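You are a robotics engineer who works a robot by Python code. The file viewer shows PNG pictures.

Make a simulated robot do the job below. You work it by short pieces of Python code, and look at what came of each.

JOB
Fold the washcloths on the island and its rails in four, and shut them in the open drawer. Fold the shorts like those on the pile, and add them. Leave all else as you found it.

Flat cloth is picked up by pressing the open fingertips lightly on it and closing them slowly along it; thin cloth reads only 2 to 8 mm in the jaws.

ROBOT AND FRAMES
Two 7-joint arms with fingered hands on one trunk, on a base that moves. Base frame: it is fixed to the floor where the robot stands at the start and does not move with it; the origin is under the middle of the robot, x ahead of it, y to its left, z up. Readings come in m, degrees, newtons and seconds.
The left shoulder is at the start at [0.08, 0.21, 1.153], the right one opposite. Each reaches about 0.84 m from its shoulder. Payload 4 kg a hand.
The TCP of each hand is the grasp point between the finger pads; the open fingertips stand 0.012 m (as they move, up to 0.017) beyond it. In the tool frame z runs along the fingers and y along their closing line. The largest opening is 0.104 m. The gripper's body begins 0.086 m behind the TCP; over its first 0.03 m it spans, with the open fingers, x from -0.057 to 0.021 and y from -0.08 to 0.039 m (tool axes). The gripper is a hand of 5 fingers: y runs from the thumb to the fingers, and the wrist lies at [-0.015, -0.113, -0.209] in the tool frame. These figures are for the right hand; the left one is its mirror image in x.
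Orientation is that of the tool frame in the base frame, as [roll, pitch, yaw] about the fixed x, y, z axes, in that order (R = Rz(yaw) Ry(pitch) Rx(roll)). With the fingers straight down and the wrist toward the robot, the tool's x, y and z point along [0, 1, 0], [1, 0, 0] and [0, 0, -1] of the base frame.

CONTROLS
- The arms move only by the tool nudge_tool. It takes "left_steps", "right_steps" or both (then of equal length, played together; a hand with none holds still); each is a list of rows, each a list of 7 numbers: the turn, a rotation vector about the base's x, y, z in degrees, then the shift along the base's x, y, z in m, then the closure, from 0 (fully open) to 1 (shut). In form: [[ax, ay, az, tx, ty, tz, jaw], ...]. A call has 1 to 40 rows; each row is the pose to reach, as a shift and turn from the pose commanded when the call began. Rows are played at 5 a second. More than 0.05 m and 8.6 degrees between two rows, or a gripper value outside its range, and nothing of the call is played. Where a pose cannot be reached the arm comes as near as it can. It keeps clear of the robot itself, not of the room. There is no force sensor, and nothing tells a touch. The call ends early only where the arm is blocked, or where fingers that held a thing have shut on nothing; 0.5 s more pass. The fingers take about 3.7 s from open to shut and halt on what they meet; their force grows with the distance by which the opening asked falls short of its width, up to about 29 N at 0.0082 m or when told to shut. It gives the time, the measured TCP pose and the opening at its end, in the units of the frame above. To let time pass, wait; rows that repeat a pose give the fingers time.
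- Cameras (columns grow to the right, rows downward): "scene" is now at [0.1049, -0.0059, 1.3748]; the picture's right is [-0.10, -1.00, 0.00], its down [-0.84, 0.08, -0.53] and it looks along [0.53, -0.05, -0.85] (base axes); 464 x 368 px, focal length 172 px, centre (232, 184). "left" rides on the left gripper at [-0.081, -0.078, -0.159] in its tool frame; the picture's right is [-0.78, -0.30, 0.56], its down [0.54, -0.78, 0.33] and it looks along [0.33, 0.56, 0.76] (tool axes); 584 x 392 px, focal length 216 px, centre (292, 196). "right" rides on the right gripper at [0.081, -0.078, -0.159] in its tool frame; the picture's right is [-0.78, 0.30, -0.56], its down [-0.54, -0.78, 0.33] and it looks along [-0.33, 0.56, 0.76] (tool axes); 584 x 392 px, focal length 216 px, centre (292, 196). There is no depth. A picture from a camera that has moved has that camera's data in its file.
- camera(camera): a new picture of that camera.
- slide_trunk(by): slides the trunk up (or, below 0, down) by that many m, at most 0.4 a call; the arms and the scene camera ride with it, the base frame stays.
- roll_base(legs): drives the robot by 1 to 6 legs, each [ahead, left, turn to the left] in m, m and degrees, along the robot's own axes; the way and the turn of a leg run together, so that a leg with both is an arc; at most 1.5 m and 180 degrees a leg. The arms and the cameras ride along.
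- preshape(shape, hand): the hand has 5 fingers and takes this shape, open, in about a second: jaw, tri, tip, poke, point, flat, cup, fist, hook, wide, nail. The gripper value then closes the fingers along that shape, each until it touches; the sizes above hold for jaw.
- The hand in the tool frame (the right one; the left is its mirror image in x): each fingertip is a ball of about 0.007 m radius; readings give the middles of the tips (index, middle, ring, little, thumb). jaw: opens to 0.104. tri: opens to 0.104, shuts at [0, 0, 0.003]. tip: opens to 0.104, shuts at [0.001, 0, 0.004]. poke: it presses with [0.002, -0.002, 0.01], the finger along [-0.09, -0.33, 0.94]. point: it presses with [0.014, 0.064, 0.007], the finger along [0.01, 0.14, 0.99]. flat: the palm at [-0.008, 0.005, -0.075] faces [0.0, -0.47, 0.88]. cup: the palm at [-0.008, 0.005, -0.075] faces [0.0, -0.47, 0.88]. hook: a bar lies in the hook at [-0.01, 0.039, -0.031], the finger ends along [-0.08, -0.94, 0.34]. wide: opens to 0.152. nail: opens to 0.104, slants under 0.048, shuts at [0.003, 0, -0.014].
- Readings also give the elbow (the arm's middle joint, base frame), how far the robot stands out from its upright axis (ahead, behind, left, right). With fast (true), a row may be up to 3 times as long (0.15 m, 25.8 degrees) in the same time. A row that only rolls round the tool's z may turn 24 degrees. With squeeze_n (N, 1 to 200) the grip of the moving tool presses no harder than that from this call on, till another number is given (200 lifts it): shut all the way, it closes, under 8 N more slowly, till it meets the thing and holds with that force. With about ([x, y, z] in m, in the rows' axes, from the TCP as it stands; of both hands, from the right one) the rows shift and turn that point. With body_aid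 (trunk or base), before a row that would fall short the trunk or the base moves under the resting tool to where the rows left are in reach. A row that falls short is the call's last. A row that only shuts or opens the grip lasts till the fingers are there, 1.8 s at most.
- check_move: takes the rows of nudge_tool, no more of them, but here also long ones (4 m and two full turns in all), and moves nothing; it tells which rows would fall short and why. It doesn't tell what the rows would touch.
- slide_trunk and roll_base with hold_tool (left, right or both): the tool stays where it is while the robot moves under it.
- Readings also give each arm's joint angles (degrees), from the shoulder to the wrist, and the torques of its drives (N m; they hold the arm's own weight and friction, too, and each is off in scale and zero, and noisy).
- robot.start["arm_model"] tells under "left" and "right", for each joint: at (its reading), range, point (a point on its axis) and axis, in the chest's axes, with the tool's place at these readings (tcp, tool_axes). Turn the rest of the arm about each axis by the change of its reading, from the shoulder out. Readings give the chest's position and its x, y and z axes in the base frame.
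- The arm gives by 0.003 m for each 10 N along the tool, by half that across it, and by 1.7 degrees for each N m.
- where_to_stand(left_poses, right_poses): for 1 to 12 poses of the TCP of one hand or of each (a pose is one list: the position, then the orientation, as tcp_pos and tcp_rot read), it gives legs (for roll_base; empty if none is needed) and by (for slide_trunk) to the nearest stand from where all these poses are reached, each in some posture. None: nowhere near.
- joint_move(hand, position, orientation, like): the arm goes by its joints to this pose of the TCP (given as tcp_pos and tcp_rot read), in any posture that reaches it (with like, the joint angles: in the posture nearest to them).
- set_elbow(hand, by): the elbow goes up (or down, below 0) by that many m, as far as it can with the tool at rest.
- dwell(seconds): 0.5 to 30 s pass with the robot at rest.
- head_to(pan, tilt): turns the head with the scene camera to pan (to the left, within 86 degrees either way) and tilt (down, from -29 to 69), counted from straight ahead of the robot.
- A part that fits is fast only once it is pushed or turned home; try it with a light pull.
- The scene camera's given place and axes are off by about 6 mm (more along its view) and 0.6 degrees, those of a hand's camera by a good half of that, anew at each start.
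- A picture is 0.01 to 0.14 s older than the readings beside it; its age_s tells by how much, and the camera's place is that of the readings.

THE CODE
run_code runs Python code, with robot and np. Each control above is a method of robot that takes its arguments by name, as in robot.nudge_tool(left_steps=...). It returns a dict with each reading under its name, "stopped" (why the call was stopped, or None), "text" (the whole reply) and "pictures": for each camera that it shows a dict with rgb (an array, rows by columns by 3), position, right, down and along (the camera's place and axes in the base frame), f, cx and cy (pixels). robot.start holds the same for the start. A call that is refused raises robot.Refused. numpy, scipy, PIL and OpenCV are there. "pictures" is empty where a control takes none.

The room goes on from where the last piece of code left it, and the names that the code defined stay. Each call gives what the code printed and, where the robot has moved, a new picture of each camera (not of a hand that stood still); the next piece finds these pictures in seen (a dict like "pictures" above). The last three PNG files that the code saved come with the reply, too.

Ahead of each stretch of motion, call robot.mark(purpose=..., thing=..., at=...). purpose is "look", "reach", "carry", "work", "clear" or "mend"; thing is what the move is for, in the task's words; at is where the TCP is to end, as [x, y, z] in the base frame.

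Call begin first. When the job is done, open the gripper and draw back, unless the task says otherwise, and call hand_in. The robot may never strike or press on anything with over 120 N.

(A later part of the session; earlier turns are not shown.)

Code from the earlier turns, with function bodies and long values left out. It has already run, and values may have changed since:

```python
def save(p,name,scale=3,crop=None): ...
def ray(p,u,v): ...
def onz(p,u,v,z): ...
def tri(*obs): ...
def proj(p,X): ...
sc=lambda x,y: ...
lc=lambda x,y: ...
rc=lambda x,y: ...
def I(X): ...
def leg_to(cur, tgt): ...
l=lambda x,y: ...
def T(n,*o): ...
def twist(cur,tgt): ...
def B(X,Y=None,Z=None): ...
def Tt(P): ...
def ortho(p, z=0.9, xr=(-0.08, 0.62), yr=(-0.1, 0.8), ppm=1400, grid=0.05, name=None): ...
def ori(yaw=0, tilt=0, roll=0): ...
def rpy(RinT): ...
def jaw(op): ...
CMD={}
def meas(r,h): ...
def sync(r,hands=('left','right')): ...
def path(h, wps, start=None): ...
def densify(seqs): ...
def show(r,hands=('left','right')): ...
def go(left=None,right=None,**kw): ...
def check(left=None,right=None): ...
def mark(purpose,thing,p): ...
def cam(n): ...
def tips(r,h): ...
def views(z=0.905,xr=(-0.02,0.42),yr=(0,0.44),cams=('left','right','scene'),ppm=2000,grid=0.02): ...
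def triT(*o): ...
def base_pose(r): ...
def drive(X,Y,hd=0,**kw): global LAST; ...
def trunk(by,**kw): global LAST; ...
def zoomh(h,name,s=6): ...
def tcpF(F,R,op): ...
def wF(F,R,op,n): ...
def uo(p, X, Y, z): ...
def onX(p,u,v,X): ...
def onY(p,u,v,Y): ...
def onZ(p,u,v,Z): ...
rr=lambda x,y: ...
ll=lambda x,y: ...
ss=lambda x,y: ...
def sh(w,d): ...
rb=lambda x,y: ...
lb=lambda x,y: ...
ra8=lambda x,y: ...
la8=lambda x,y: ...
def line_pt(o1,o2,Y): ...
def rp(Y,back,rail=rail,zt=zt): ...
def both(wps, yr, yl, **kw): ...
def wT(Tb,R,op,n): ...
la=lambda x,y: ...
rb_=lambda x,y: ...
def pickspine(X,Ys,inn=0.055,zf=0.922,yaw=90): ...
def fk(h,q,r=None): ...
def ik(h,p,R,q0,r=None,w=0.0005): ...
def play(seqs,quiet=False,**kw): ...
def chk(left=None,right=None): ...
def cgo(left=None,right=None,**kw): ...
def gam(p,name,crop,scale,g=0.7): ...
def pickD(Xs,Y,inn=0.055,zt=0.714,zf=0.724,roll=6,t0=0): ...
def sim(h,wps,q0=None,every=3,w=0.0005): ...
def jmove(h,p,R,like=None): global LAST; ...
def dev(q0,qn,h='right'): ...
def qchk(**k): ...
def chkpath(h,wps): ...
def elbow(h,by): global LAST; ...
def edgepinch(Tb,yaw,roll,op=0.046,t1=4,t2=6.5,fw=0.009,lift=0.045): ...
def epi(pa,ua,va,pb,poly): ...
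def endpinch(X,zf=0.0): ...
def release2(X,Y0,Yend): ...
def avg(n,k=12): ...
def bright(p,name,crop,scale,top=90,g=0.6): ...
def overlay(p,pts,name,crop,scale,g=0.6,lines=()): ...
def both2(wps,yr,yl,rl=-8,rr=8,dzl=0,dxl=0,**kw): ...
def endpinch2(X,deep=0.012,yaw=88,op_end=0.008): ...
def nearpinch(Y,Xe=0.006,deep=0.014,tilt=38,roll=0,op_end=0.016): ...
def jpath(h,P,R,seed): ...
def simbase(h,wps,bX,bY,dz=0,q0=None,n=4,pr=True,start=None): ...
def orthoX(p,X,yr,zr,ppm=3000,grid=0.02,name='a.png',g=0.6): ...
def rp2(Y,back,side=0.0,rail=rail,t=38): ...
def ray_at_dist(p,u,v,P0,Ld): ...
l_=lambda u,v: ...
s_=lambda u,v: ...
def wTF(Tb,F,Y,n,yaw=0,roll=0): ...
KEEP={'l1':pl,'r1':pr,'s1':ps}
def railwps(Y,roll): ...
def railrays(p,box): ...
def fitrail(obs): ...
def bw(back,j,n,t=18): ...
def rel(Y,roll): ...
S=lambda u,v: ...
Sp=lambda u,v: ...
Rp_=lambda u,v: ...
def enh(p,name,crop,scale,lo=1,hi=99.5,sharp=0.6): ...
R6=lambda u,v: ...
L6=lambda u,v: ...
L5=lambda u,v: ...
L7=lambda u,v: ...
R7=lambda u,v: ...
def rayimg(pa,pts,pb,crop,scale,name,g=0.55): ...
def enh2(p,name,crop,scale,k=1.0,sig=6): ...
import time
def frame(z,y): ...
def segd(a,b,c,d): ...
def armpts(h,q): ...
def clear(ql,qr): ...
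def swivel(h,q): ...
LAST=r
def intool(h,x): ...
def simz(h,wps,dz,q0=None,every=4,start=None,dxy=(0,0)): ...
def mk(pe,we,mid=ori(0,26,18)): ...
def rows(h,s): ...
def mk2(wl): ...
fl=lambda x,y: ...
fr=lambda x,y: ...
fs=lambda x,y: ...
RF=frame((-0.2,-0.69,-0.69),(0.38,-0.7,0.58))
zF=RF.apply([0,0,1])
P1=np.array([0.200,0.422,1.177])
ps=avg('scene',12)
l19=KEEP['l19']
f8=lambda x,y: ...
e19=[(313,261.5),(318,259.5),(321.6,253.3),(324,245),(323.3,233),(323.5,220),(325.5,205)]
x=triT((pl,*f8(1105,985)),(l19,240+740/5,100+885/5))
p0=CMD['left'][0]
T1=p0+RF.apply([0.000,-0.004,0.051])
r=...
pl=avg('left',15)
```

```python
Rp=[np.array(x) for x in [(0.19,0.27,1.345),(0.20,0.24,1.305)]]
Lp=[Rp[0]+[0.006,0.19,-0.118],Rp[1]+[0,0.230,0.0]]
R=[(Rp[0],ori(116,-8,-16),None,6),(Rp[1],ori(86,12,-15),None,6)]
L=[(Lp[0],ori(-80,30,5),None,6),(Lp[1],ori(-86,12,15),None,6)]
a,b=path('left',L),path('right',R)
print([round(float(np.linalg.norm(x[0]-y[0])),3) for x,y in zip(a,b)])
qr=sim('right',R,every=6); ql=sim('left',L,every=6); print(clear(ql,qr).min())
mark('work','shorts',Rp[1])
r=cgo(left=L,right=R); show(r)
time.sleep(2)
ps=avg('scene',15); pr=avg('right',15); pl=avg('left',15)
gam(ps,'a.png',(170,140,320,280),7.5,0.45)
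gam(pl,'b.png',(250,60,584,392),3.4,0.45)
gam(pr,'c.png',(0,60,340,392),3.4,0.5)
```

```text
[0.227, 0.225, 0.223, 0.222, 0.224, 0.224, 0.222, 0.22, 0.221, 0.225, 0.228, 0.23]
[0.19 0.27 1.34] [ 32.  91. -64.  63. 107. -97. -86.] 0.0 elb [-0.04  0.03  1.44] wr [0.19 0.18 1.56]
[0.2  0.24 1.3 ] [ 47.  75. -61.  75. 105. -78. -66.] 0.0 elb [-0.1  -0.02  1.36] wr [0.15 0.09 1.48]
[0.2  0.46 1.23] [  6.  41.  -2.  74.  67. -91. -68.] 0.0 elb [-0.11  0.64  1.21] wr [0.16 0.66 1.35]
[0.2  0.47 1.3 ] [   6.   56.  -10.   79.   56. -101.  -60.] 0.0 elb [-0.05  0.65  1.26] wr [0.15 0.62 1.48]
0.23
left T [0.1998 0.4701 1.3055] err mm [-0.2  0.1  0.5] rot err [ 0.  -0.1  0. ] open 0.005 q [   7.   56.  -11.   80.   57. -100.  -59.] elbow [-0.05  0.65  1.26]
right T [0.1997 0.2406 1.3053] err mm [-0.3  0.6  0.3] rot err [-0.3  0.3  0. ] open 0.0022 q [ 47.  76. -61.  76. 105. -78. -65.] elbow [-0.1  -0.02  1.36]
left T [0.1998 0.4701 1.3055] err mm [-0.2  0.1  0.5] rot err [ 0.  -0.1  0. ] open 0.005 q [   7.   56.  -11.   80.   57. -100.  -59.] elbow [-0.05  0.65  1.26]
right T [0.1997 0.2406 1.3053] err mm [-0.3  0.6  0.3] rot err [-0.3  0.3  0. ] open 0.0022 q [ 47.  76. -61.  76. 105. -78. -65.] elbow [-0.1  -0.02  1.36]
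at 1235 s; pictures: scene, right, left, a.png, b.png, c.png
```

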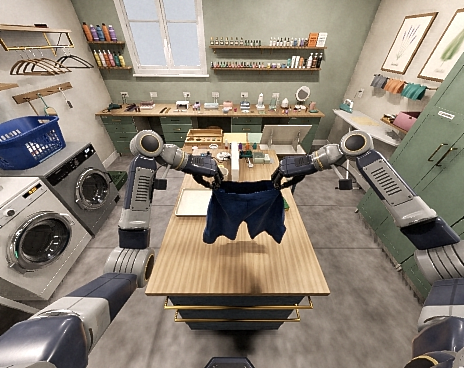

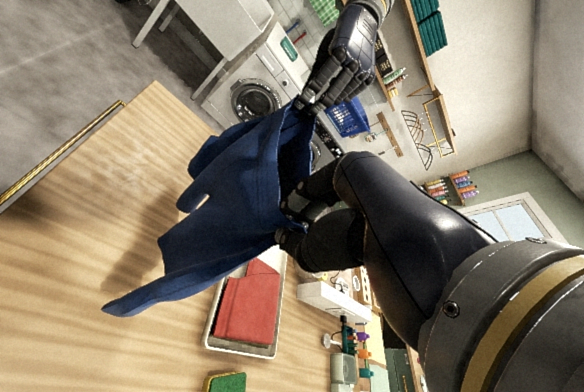

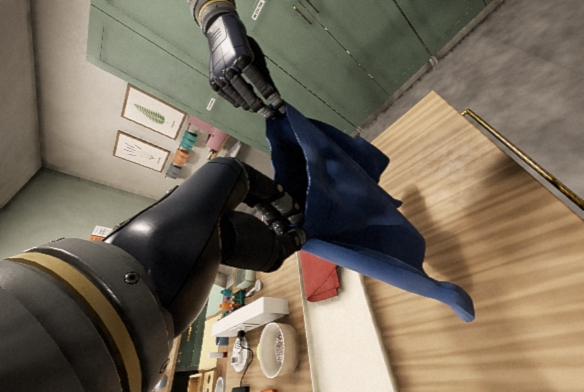

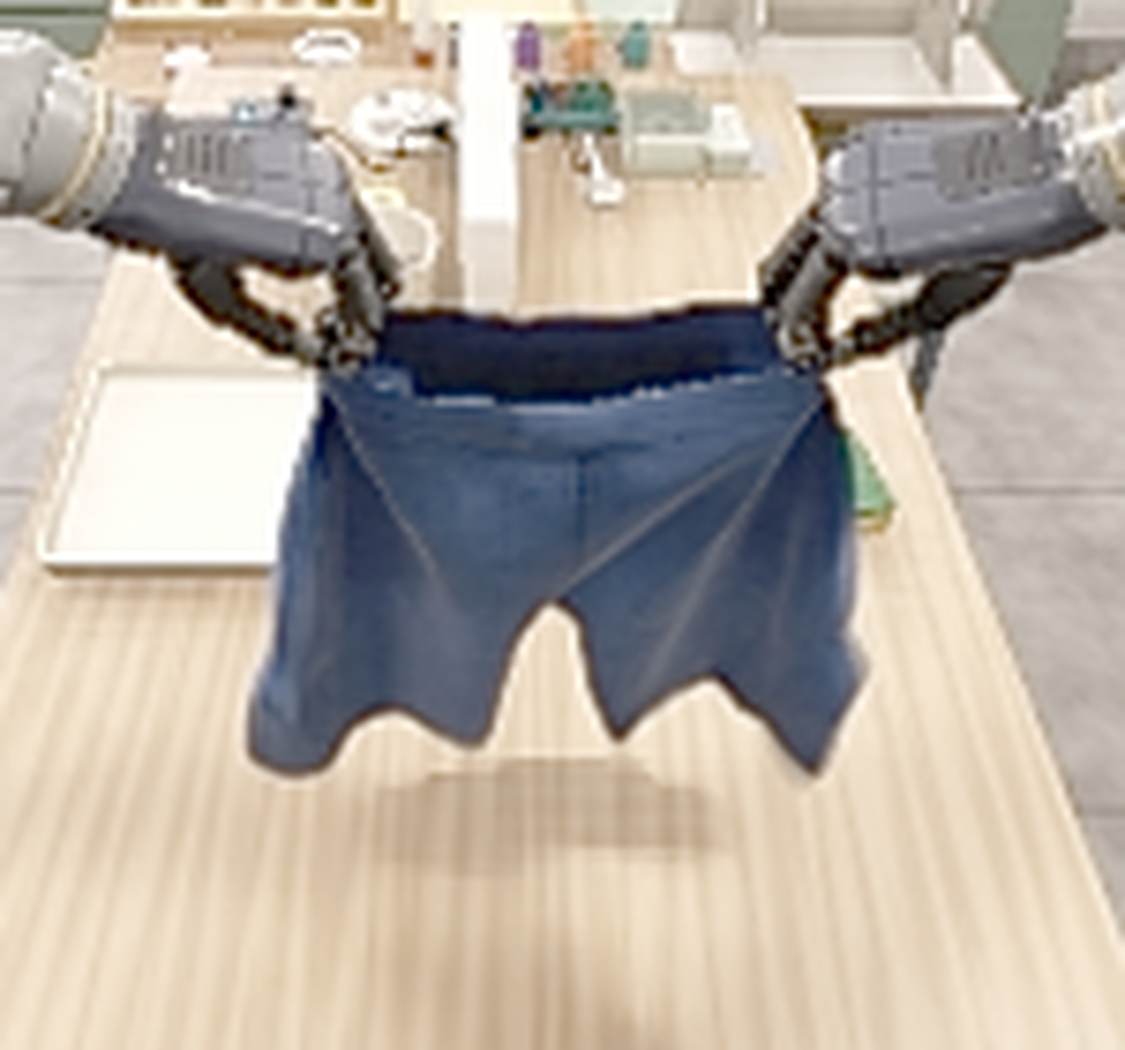

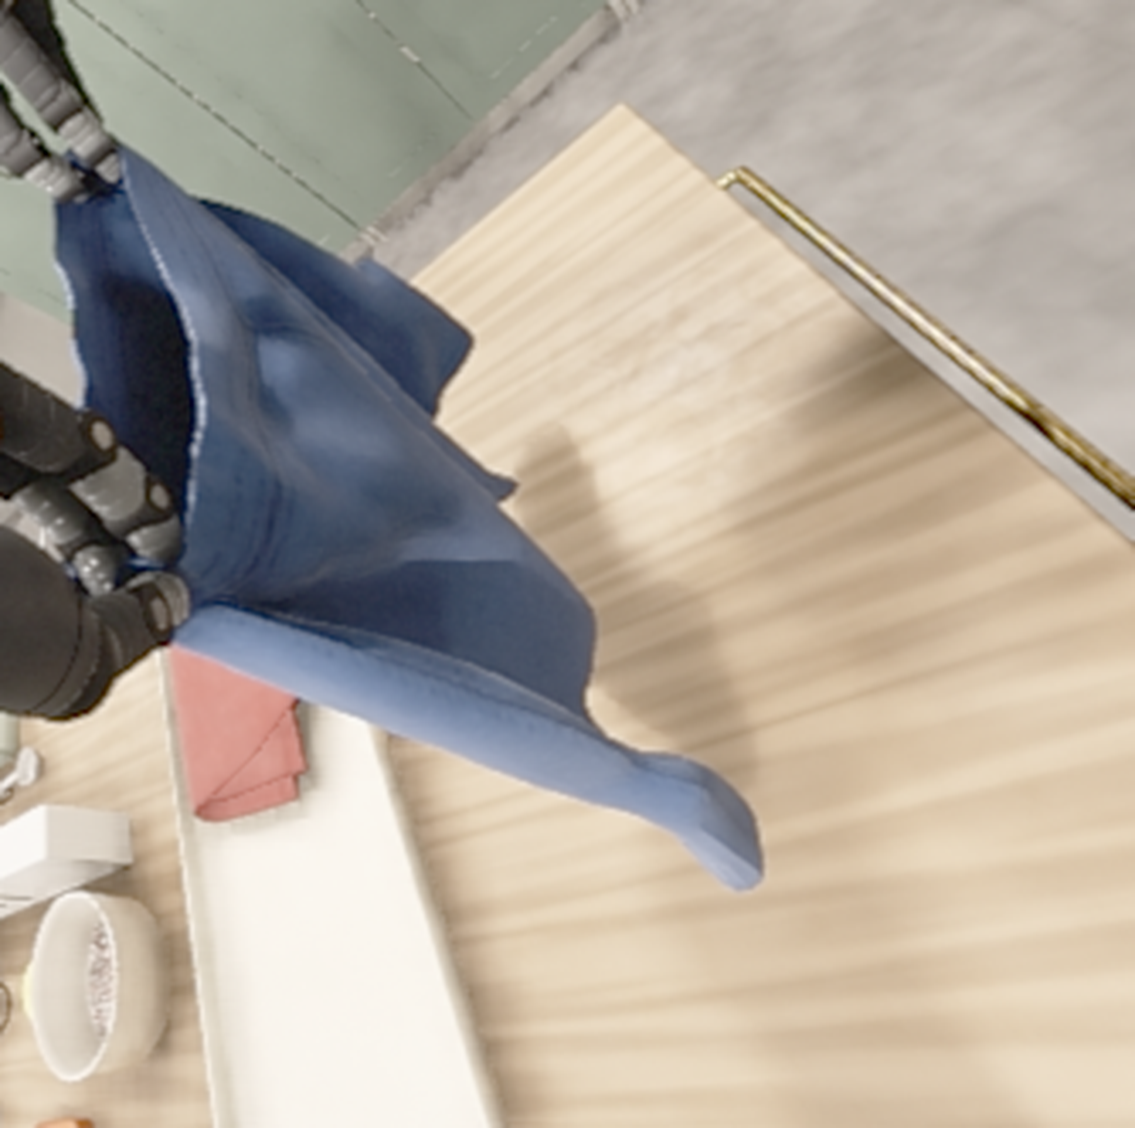

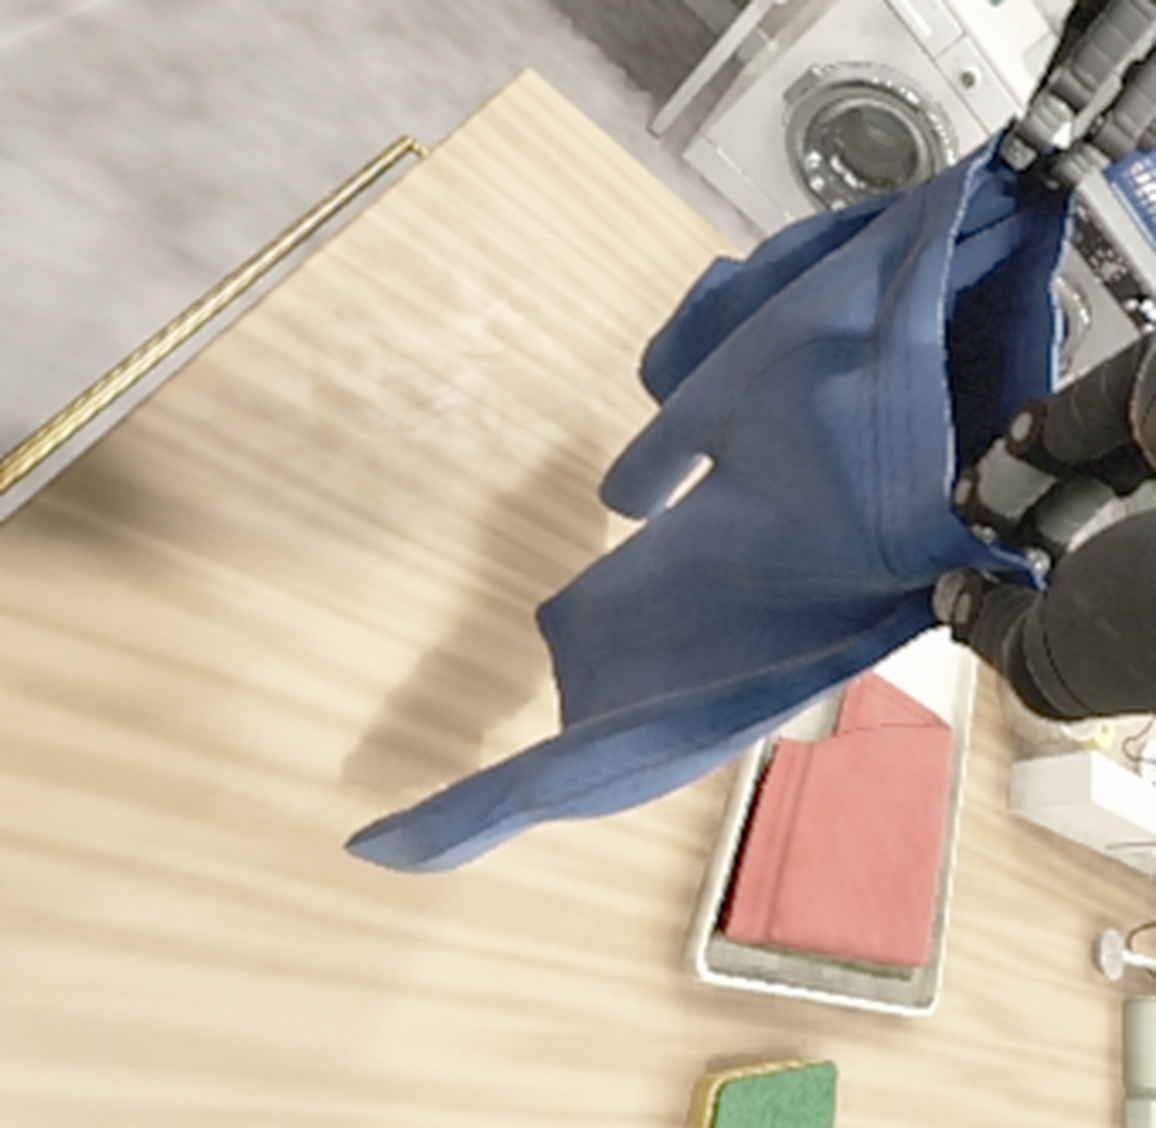

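```python
KEEP['s20'],KEEP['l20'],KEEP['r20']=ps,pl,pr
fs=lambda x,y:(170+x/7.5,140+y/7.5); fl=lambda x,y:(250+x/3.4,60+y/3.4); fr=lambda x,y:(x/3.4,60+y/3.4)
print('D',triT((pr,*fr(346,848)),(ps,*fs(815,775))),triT((pr,*fr(346,848)),(pl,*fl(473,340))))
print('D in',triT((pr,*fr(535,612)),(ps,*fs(620,742))),triT((pr,*fr(535,612)),(pl,*fl(518,485))))
print('crotch',triT((pr,*fr(712,460)),(ps,*fs(553,602))))
print('hipR',triT((pr,*fr(430,870)),(ps,*fs(868,665))))
print('C',triT((pl,*fl(755,885)),(ps,*fs(275,772))))
print(LAST['stands out'])
im,_=ortho(KEEP['r19'],z=0.93,xr=(0.36,0.68),yr=(0.12,0.46),ppm=2800,grid=0.02,name='a.png')
```

```text
D (array([0.174, 0.197, 0.986]), [0.0061, 0.0061]) (array([0.172, 0.192, 0.997]), [0.0048, 0.0048])
D in (array([0.192, 0.315, 0.993]), [0.0047, 0.0047]) (array([0.191, 0.31 , 0.999]), [0.0044, 0.0044])
crotch (array([0.193, 0.362, 1.128]), [0.0042, 0.0042])
hipR (array([0.178, 0.185, 1.09 ]), [0.0066, 0.0066])
C (array([0.194, 0.527, 0.968]), [0.0031, 0.0031])
[0.61, 0.27, 0.29, 0.51]
at 1235 s; pictures: a.png
```

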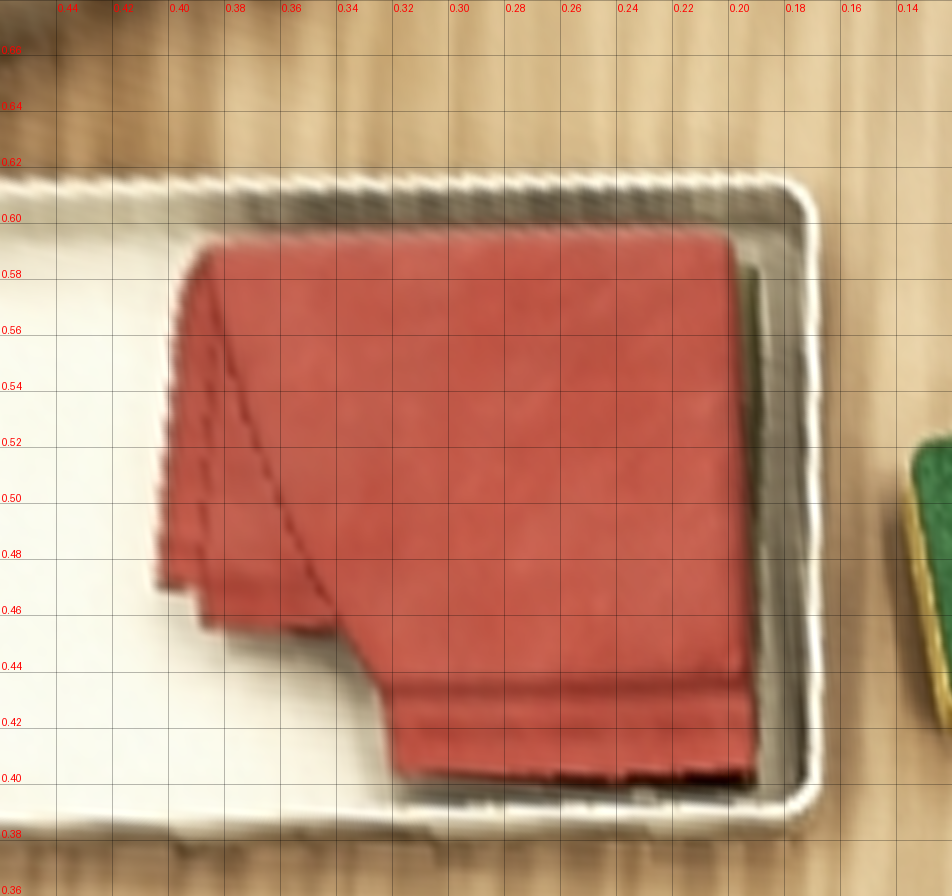

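```python
mark('carry','shorts',(0.277,-0.008,0.93))
r=drive(-0.417,0.285,-14); 
for h in ('left','right'): CMD[h]=(CMD[h][0],CMD[h][1],1.0)
show(r)
f_=np.array([np.cos(np.radians(-14)),np.sin(np.radians(-14)),0]); v_=np.array([-f_[1],f_[0],0]); Mf=np.array([0.305,0.105,0])
def two(s,z,yaw=76,tilt=12,roll=0,half=0.1172,j=None,n=5):
    M=Mf+s*f_+[0,0,z]
    return (M+half*v_,ori(-14-yaw,tilt,roll),j,n),(M-half*v_,ori(-14+yaw,tilt,-roll),j,n)
a=two(-0.40,1.275,80,14,8,n=10); b=two(-0.25,0.965+0.29,78,12,0); c=two(-0.11,0.93+0.29,74,10,-14)
for h,i in (('left',0),('right',1)):
    q=sim(h,[a[i],b[i],c[i]],every=5); print(swivel(h,q)[0]); print(chkpath(h,[a[i],b[i],c[i]]))
```

```text
base [ -0.413   0.288 -13.9  ] None
left T [0.1496 0.203  1.3061] err mm [0. 0. 0.] rot err [0. 0. 0.] open 0.005 q [   7.   56.  -11.   80.   57. -101.  -60.] elbow [-0.05  0.44  1.26]
right T [ 0.0949 -0.0198  1.3056] err mm [0. 0. 0.] rot err [0. 0. 0.] open 0.0022 q [ 47.  76. -61.  75. 105. -78. -66.] elbow [-0.26 -0.2   1.36]
[0.05 0.26 1.29] [  12.   42.   -7.  106.   61. -112.  -48.] 0.0 elb [-0.1   0.46  1.21] wr [0.04 0.42 1.47]
[-0.05  0.32  1.27] [  36.   29.  -21.  128.   76. -115.  -38.] 0.0 elb [-0.17  0.52  1.17] wr [-0.06  0.48  1.45]
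[0.09 0.28 1.25] [  26.   46.  -24.   89.   70. -104.  -48.] 0.0 elb [-0.09  0.52  1.23] wr [0.11 0.43 1.44]
[0.23 0.25 1.22] [ 11.  74. -23.  23.  72. -95. -68.] 0.0 elb [-0.    0.46  1.35] wr [0.29 0.39 1.4 ]
22.58185023756884
(True, 'every row is in reach\nleft fingertips at the last pose, as now bent (base frame): [[0.968, 0.197, 1.219], [0.974, 0.179, 1.216], [1.004, 0.1')
[-0.01  0.03  1.29] [ 60.  69. -65. 103. 102. -75. -48.] 0.0 elb [-0.33 -0.21  1.33] wr [-0.09 -0.1   1.47]
[-0.11  0.09  1.27] [ 74.  61. -72. 128.  97. -73. -34.] 0.0 elb [-0.4  -0.2   1.29] wr [-0.19 -0.05  1.45]
[0.03 0.05 1.25] [ 50.  69. -69.  90. 101. -74. -45.] 0.0 elb [-0.28 -0.2   1.33] wr [-0.02 -0.09  1.44]
[0.17 0.02 1.22] [ 17.  80. -64.  24. 110. -86. -67.] 0.0 elb [-0.15 -0.11  1.38] wr [ 0.15 -0.14  1.4 ]
62.17970812653047
(True, 'every row is in reach\nright fingertips at the last pose, as now bent (base frame): [[0.754, 0.199, 1.221], [0.748, 0.183, 1.216], [0.719, 0.')
at 1239 s; pictures: scene, right, left
```

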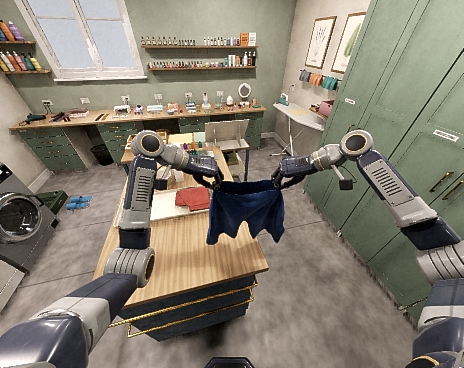

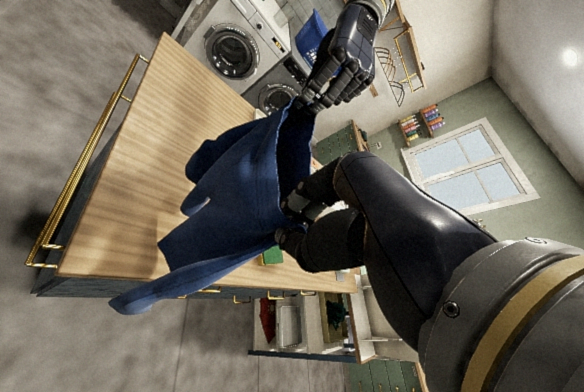

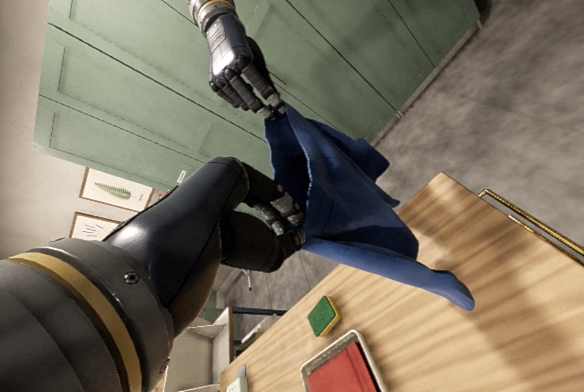

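```python
a=two(-0.425,1.28,80,14,18,half=0.1165,n=13)
sim('left',[a[0]],every=20)
r=cgo(left=[a[0]],right=[a[1]]); show(r)
time.sleep(0.7)
r=trunk(-0.29)
for h in ('left','right'): CMD[h]=(CMD[h][0],CMD[h][1],1.0)
r=robot.head_to(pan=0,tilt=58); LAST=r
show(r)
ps=avg('scene',8); pr=avg('right',8); pl=avg('left',8)
gam(ps,'a.png',(130,90,340,300),5,0.5)
```

```text
[-0.08  0.32  1.28] [  38.   22.  -19.  140.   73. -115.  -42.] 0.0 elb [-0.2   0.51  1.16] wr [-0.12  0.48  1.45]
left T [-0.0782  0.3234  1.2799] err mm [ 1.   2.5 -0.1] rot err [-0.   0.2 -0.1] open 0.005 q [  59.   28.  -42.  140.   78. -105.  -38.] elbow [-0.2   0.57  1.18]
right T [-0.1342  0.0966  1.2806] err mm [1.4 1.8 0.6] rot err [-0.   0.2  0.1] open 0.0022 q [ 84.  58. -74. 140.  90. -71. -34.] elbow [-0.44 -0.18  1.28]
left T [-0.0782  0.3234  1.2799] err mm [ 1.   2.5 -0.1] rot err [-0.   0.2 -0.1] open 0.005 q [  59.   28.  -42.  140.   78. -105.  -38.] elbow [-0.2   0.57  1.18]
right T [-0.1342  0.0966  1.2806] err mm [1.4 1.8 0.6] rot err [-0.   0.2  0.1] open 0.0022 q [ 84.  58. -74. 140.  90. -71. -34.] elbow [-0.44 -0.18  1.28]
chest z 1.1559 None
left T [-0.0786  0.3238  0.99  ] err mm [ 0.4  0.  -0.2] rot err [0. 0. 0.] open 0.005 q [  59.   28.  -42.  140.   78. -105.  -38.] elbow [-0.2   0.57  0.88]
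right T [-0.1348  0.0964  0.9906] err mm [ 0.4 -0.1 -0.3] rot err [0. 0. 0.] open 0.0022 q [ 84.  58. -74. 140.  90. -72. -34.] elbow [-0.44 -0.18  0.99]
at 1252 s; pictures: scene, right, left, a.png
```

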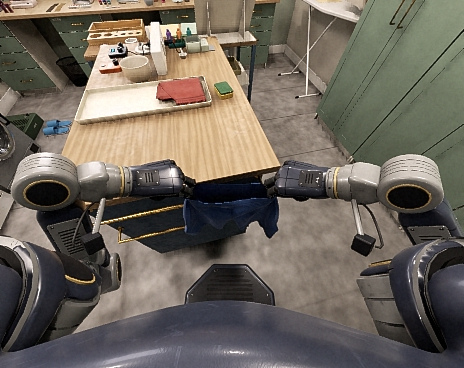

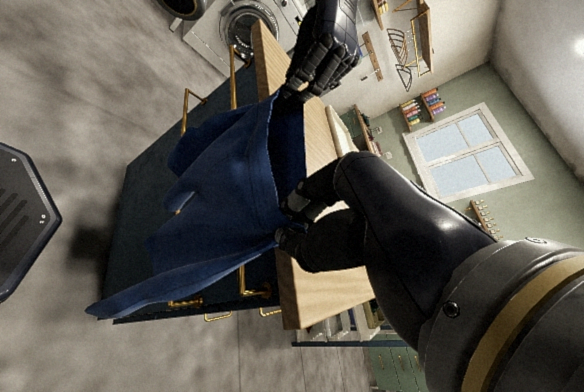

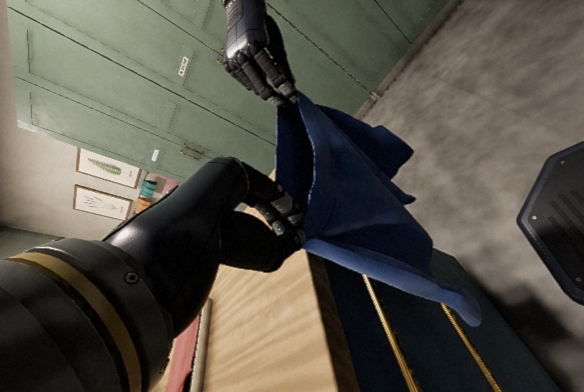

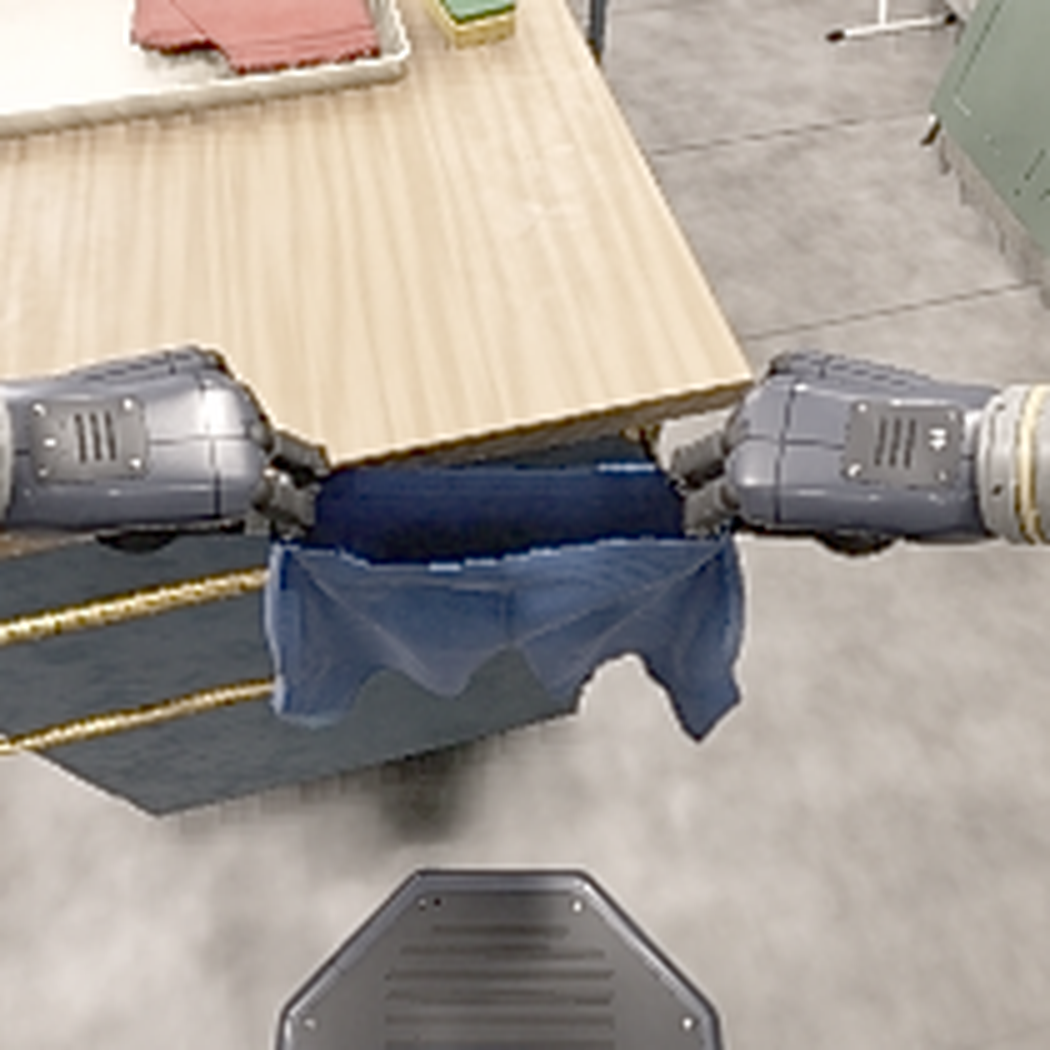

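```python
w1=two(-0.34,0.975,80,13,10,n=6); w2=two(-0.17,0.955,78,12,-2,n=12); w3=two(-0.11,0.93,74,10,-14,n=6)
for h,i in (('left',0),('right',1)):
    q=sim(h,[w1[i],w2[i],w3[i]],every=3); print(chkpath(h,[w1[i],w2[i],w3[i]]))
```

```text
[-0.05  0.32  0.98] [  54.   33.  -43.  130.   77. -102.  -39.] 0.0 elb [-0.18  0.58  0.9 ] wr [-0.07  0.48  1.16]
[0.   0.3  0.98] [ 48.  39. -43. 117.  77. -98. -41.] 0.0 elb [-0.15  0.58  0.92] wr [-0.01  0.46  1.15]
[0.05 0.29 0.97] [ 43.  45. -43. 105.  78. -95. -44.] 0.0 elb [-0.12  0.58  0.93] wr [0.05 0.45 1.15]
[0.09 0.28 0.97] [ 37.  50. -42.  92.  79. -93. -47.] 0.0 elb [-0.09  0.57  0.95] wr [0.1  0.44 1.15]
[0.13 0.27 0.96] [ 32.  56. -41.  78.  81. -91. -51.] 0.0 elb [-0.06  0.56  0.98] wr [0.15 0.42 1.14]
[0.17 0.26 0.96] [ 27.  62. -40.  64.  83. -90. -56.] 0.0 elb [-0.04  0.54  1.  ] wr [0.2  0.41 1.14]
[0.21 0.25 0.94] [ 20.  69. -39.  43.  84. -90. -62.] 0.0 elb [-0.02  0.51  1.03] wr [0.25 0.4  1.12]
[0.23 0.25 0.93] [ 13.  76. -38.  22.  86. -92. -68.] 0.0 elb [0.   0.48 1.07] wr [0.29 0.39 1.11]
(True, 'every row is in reach\nleft fingertips at the last pose, as now bent (base frame): [[0.965, 0.197, 0.929], [0.971, 0.179, 0.926], [1.001, 0.1')
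[-0.1   0.09  0.98] [ 76.  60. -73. 131.  91. -71. -35.] 0.0 elb [-0.41 -0.19  1.  ] wr [-0.2  -0.04  1.16]
[-0.05  0.07  0.98] [ 66.  62. -72. 117.  94. -71. -39.] 0.0 elb [-0.36 -0.2   1.01] wr [-0.14 -0.06  1.15]
[-0.01  0.06  0.97] [ 59.  65. -70. 105.  96. -72. -43.] 0.0 elb [-0.33 -0.2   1.02] wr [-0.09 -0.08  1.15]
[0.03 0.05 0.97] [ 51.  67. -69.  92.  99. -73. -47.] 0.0 elb [-0.29 -0.19  1.03] wr [-0.03 -0.09  1.15]
[0.07 0.04 0.96] [ 44.  70. -67.  78. 102. -74. -52.] 0.0 elb [-0.26 -0.18  1.05] wr [ 0.02 -0.1   1.14]
[0.11 0.03 0.96] [ 37.  73. -66.  64. 105. -77. -57.] 0.0 elb [-0.22 -0.17  1.06] wr [ 0.06 -0.12  1.14]
[0.15 0.02 0.94] [ 26.  76. -64.  44. 108. -81. -63.] 0.0 elb [-0.18 -0.14  1.08] wr [ 0.12 -0.13  1.12]
[0.17 0.02 0.93] [ 17.  80. -63.  22. 110. -87. -68.] 0.0 elb [-0.14 -0.1   1.09] wr [ 0.15 -0.14  1.11]
(True, 'every row is in reach\nright fingertips at the last pose, as now bent (base frame): [[0.752, 0.199, 0.93], [0.746, 0.183, 0.926], [0.718, 0.1')
at 1252 s; pictures: scene
```

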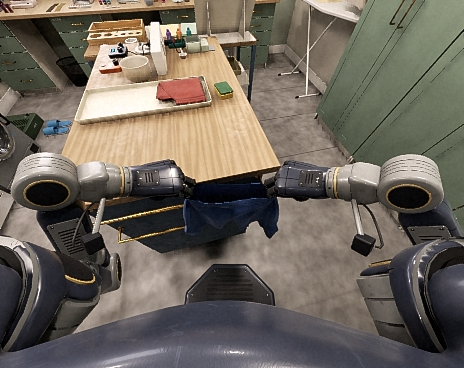

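```python
r=cgo(left=[w1[0],w2[0]],right=[w1[1],w2[1]]); show(r)
ps=avg('scene',8); pr=avg('right',8); pl=avg('left',8)
gam(ps,'a.png',(130,90,340,280),5.5,0.5)
gam(pr,'b.png',(0,40,340,392),3.2,0.5)
gam(pl,'c.png',(250,40,584,392),3.2,0.5)
```

```text
left T [0.1692 0.2599 0.9548] err mm [ 0.8  0.  -0.2] rot err [-0.3  0.1  0.2] open 0.005 q [ 29.  62. -42.  66.  84. -89. -55.] elbow [-0.04  0.55  1.  ]
right T [0.112  0.0327 0.9546] err mm [ 0.3  0.2 -0.4] rot err [-0.1  0.1 -0. ] open 0.002 q [ 37.  72. -65.  66. 104. -77. -56.] elbow [-0.22 -0.17  1.06]
left T [0.1692 0.2599 0.9548] err mm [ 0.8  0.  -0.2] rot err [-0.3  0.1  0.2] open 0.005 q [ 29.  62. -42.  66.  84. -89. -55.] elbow [-0.04  0.55  1.  ]
right T [0.112  0.0327 0.9546] err mm [ 0.3  0.2 -0.4] rot err [-0.1  0.1 -0. ] open 0.002 q [ 37.  72. -65.  66. 104. -77. -56.] elbow [-0.22 -0.17  1.06]
at 1256 s; pictures: scene, right, left, a.png, b.png, c.png
```

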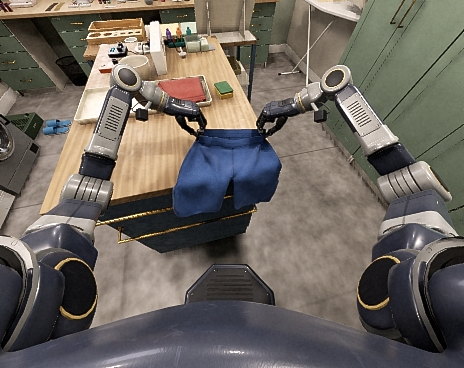

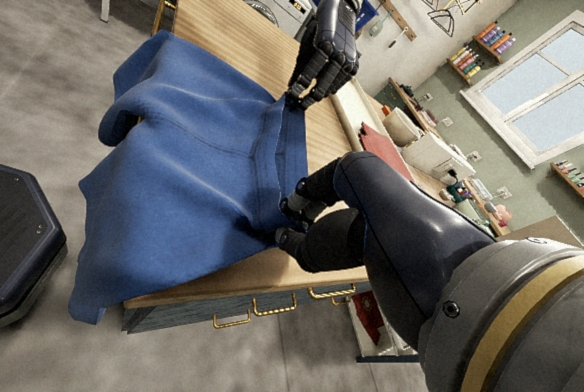

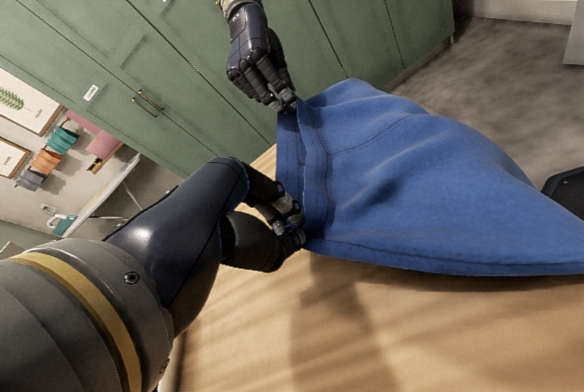

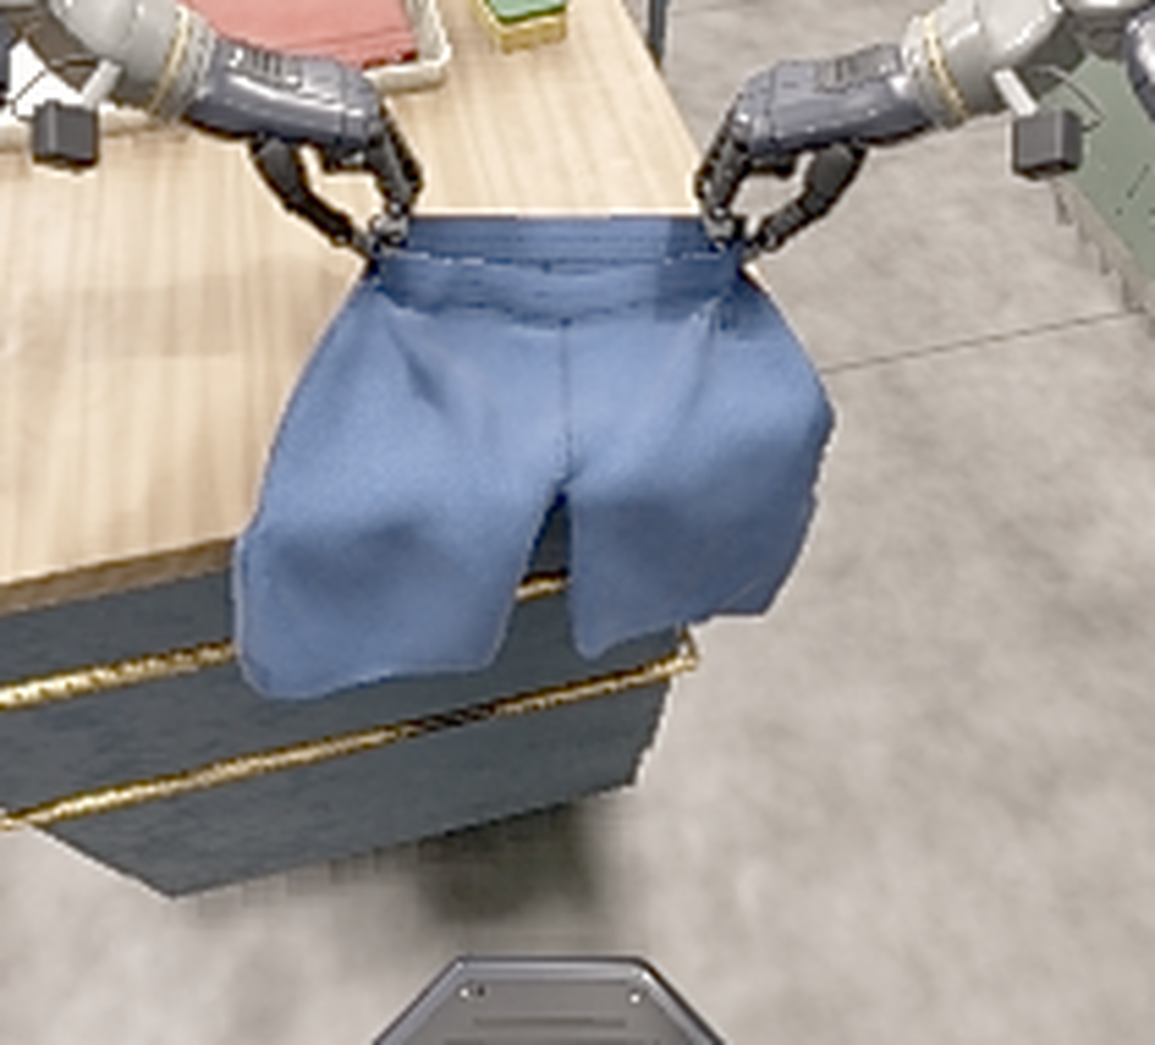

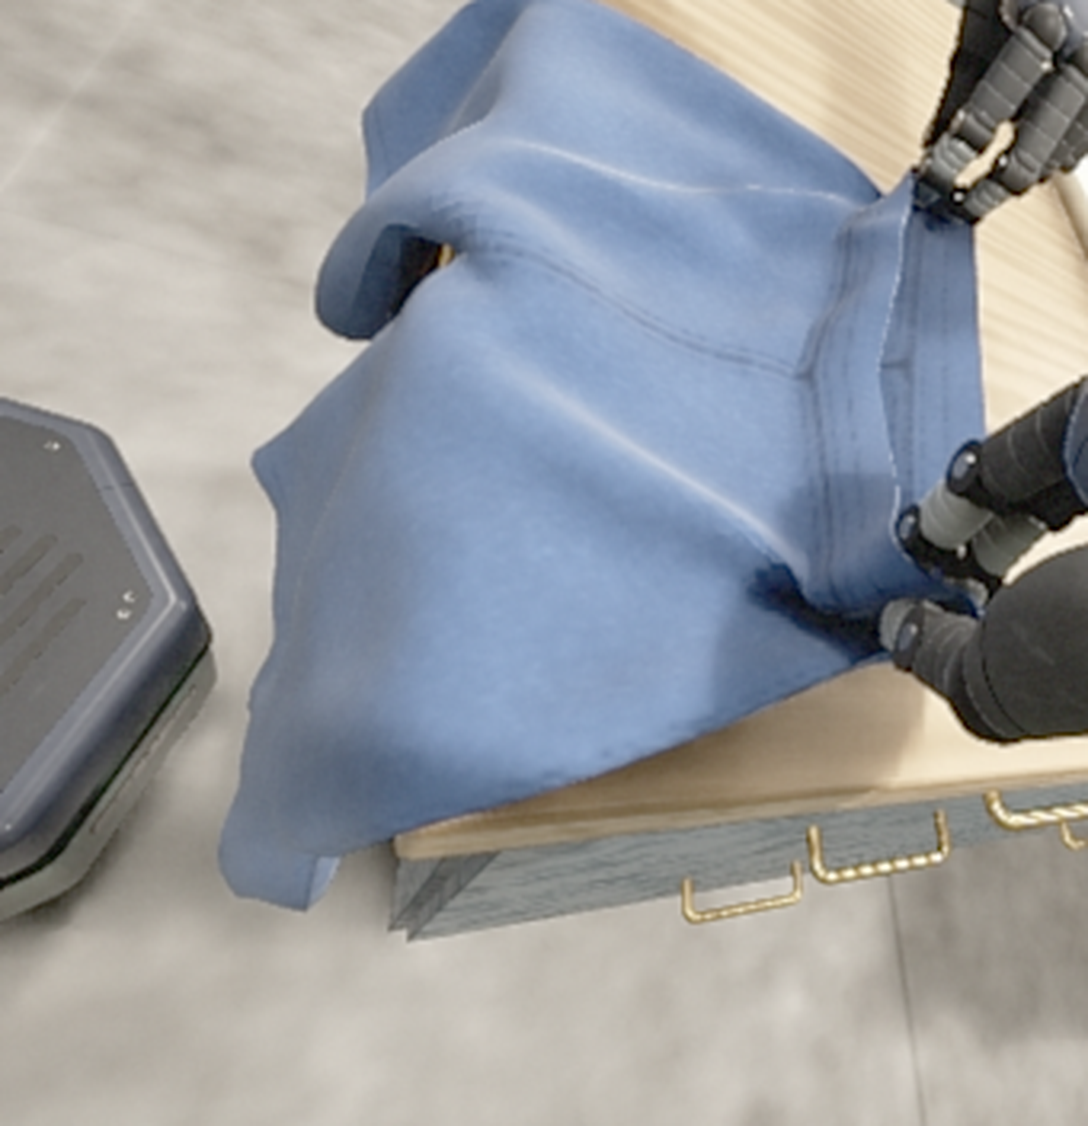

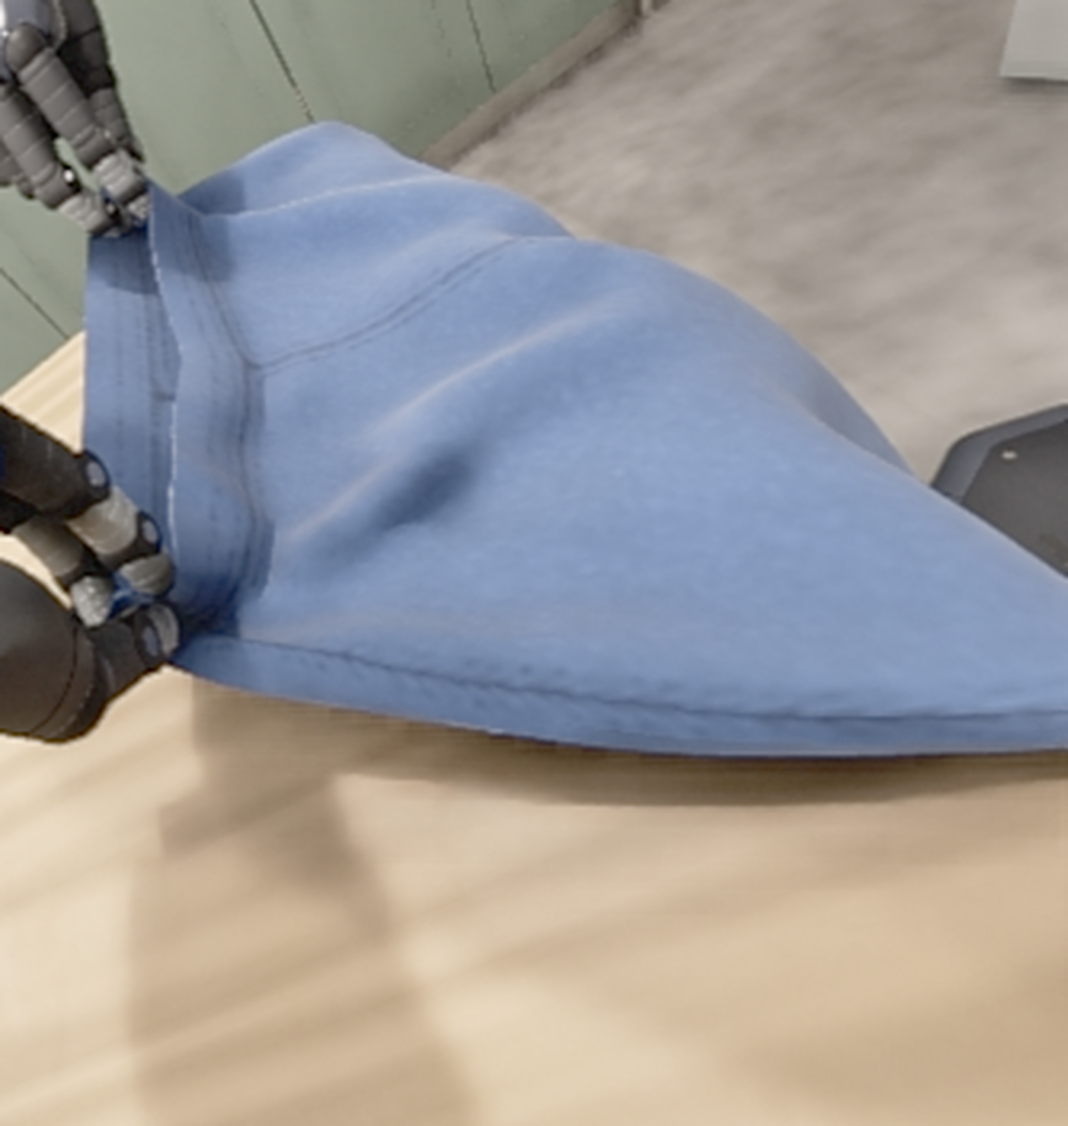

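```python
r=drive(-0.307,0.261,-14)
for h in ('left','right'): CMD[h]=(CMD[h][0],CMD[h][1],1.0)
show(r)
w4=two(0.0,0.93,74,10,-14,n=7)
r=cgo(left=[w4[0]],right=[w4[1]]); show(r)
ps=avg('scene',8); pr=avg('right',8); pl=avg('left',8)
im,_=ortho(ps,z=0.905,xr=(-0.1,0.45),yr=(-0.12,0.48),ppm=1700,name='a.png')
gam(pr,'b.png',(0,40,340,392),3.2,0.5)
gam(pl,'c.png',(250,40,584,392),3.2,0.5)
```

```text
base [ -0.311   0.259 -14.1  ] None
left T [0.276  0.23   0.9545] err mm [0. 0. 0.] rot err [0. 0. 0.] open 0.005 q [ 29.  62. -42.  66.  84. -89. -55.] elbow [0.07 0.52 1.  ]
right T [0.2178 0.003  0.9548] err mm [0. 0. 0.] rot err [0. 0. 0.] open 0.002 q [ 37.  72. -65.  66. 104. -77. -56.] elbow [-0.12 -0.2   1.06]
left T [0.3345 0.2181 0.9298] err mm [ 1.1 -0.6 -0.2] rot err [-0.2 -0.1 -0.1] open 0.005 q [ 15.  75. -40.  26.  87. -92. -66.] elbow [0.11 0.46 1.06]
right T [ 0.2776 -0.0089  0.9306] err mm [ 0.9 -0.2  0.6] rot err [ 0.  -0.2  0.2] open 0.002 q [ 18.  79. -61.  25. 108. -87. -67.] elbow [-0.04 -0.13  1.09]
left T [0.3345 0.2181 0.9298] err mm [ 1.1 -0.6 -0.2] rot err [-0.2 -0.1 -0.1] open 0.005 q [ 15.  75. -40.  26.  87. -92. -66.] elbow [0.11 0.46 1.06]
right T [ 0.2776 -0.0089  0.9306] err mm [ 0.9 -0.2  0.6] rot err [ 0.  -0.2  0.2] open 0.002 q [ 18.  79. -61.  25. 108. -87. -67.] elbow [-0.04 -0.13  1.09]
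at 1261 s; pictures: scene, right, left, a.png, b.png, c.png
```

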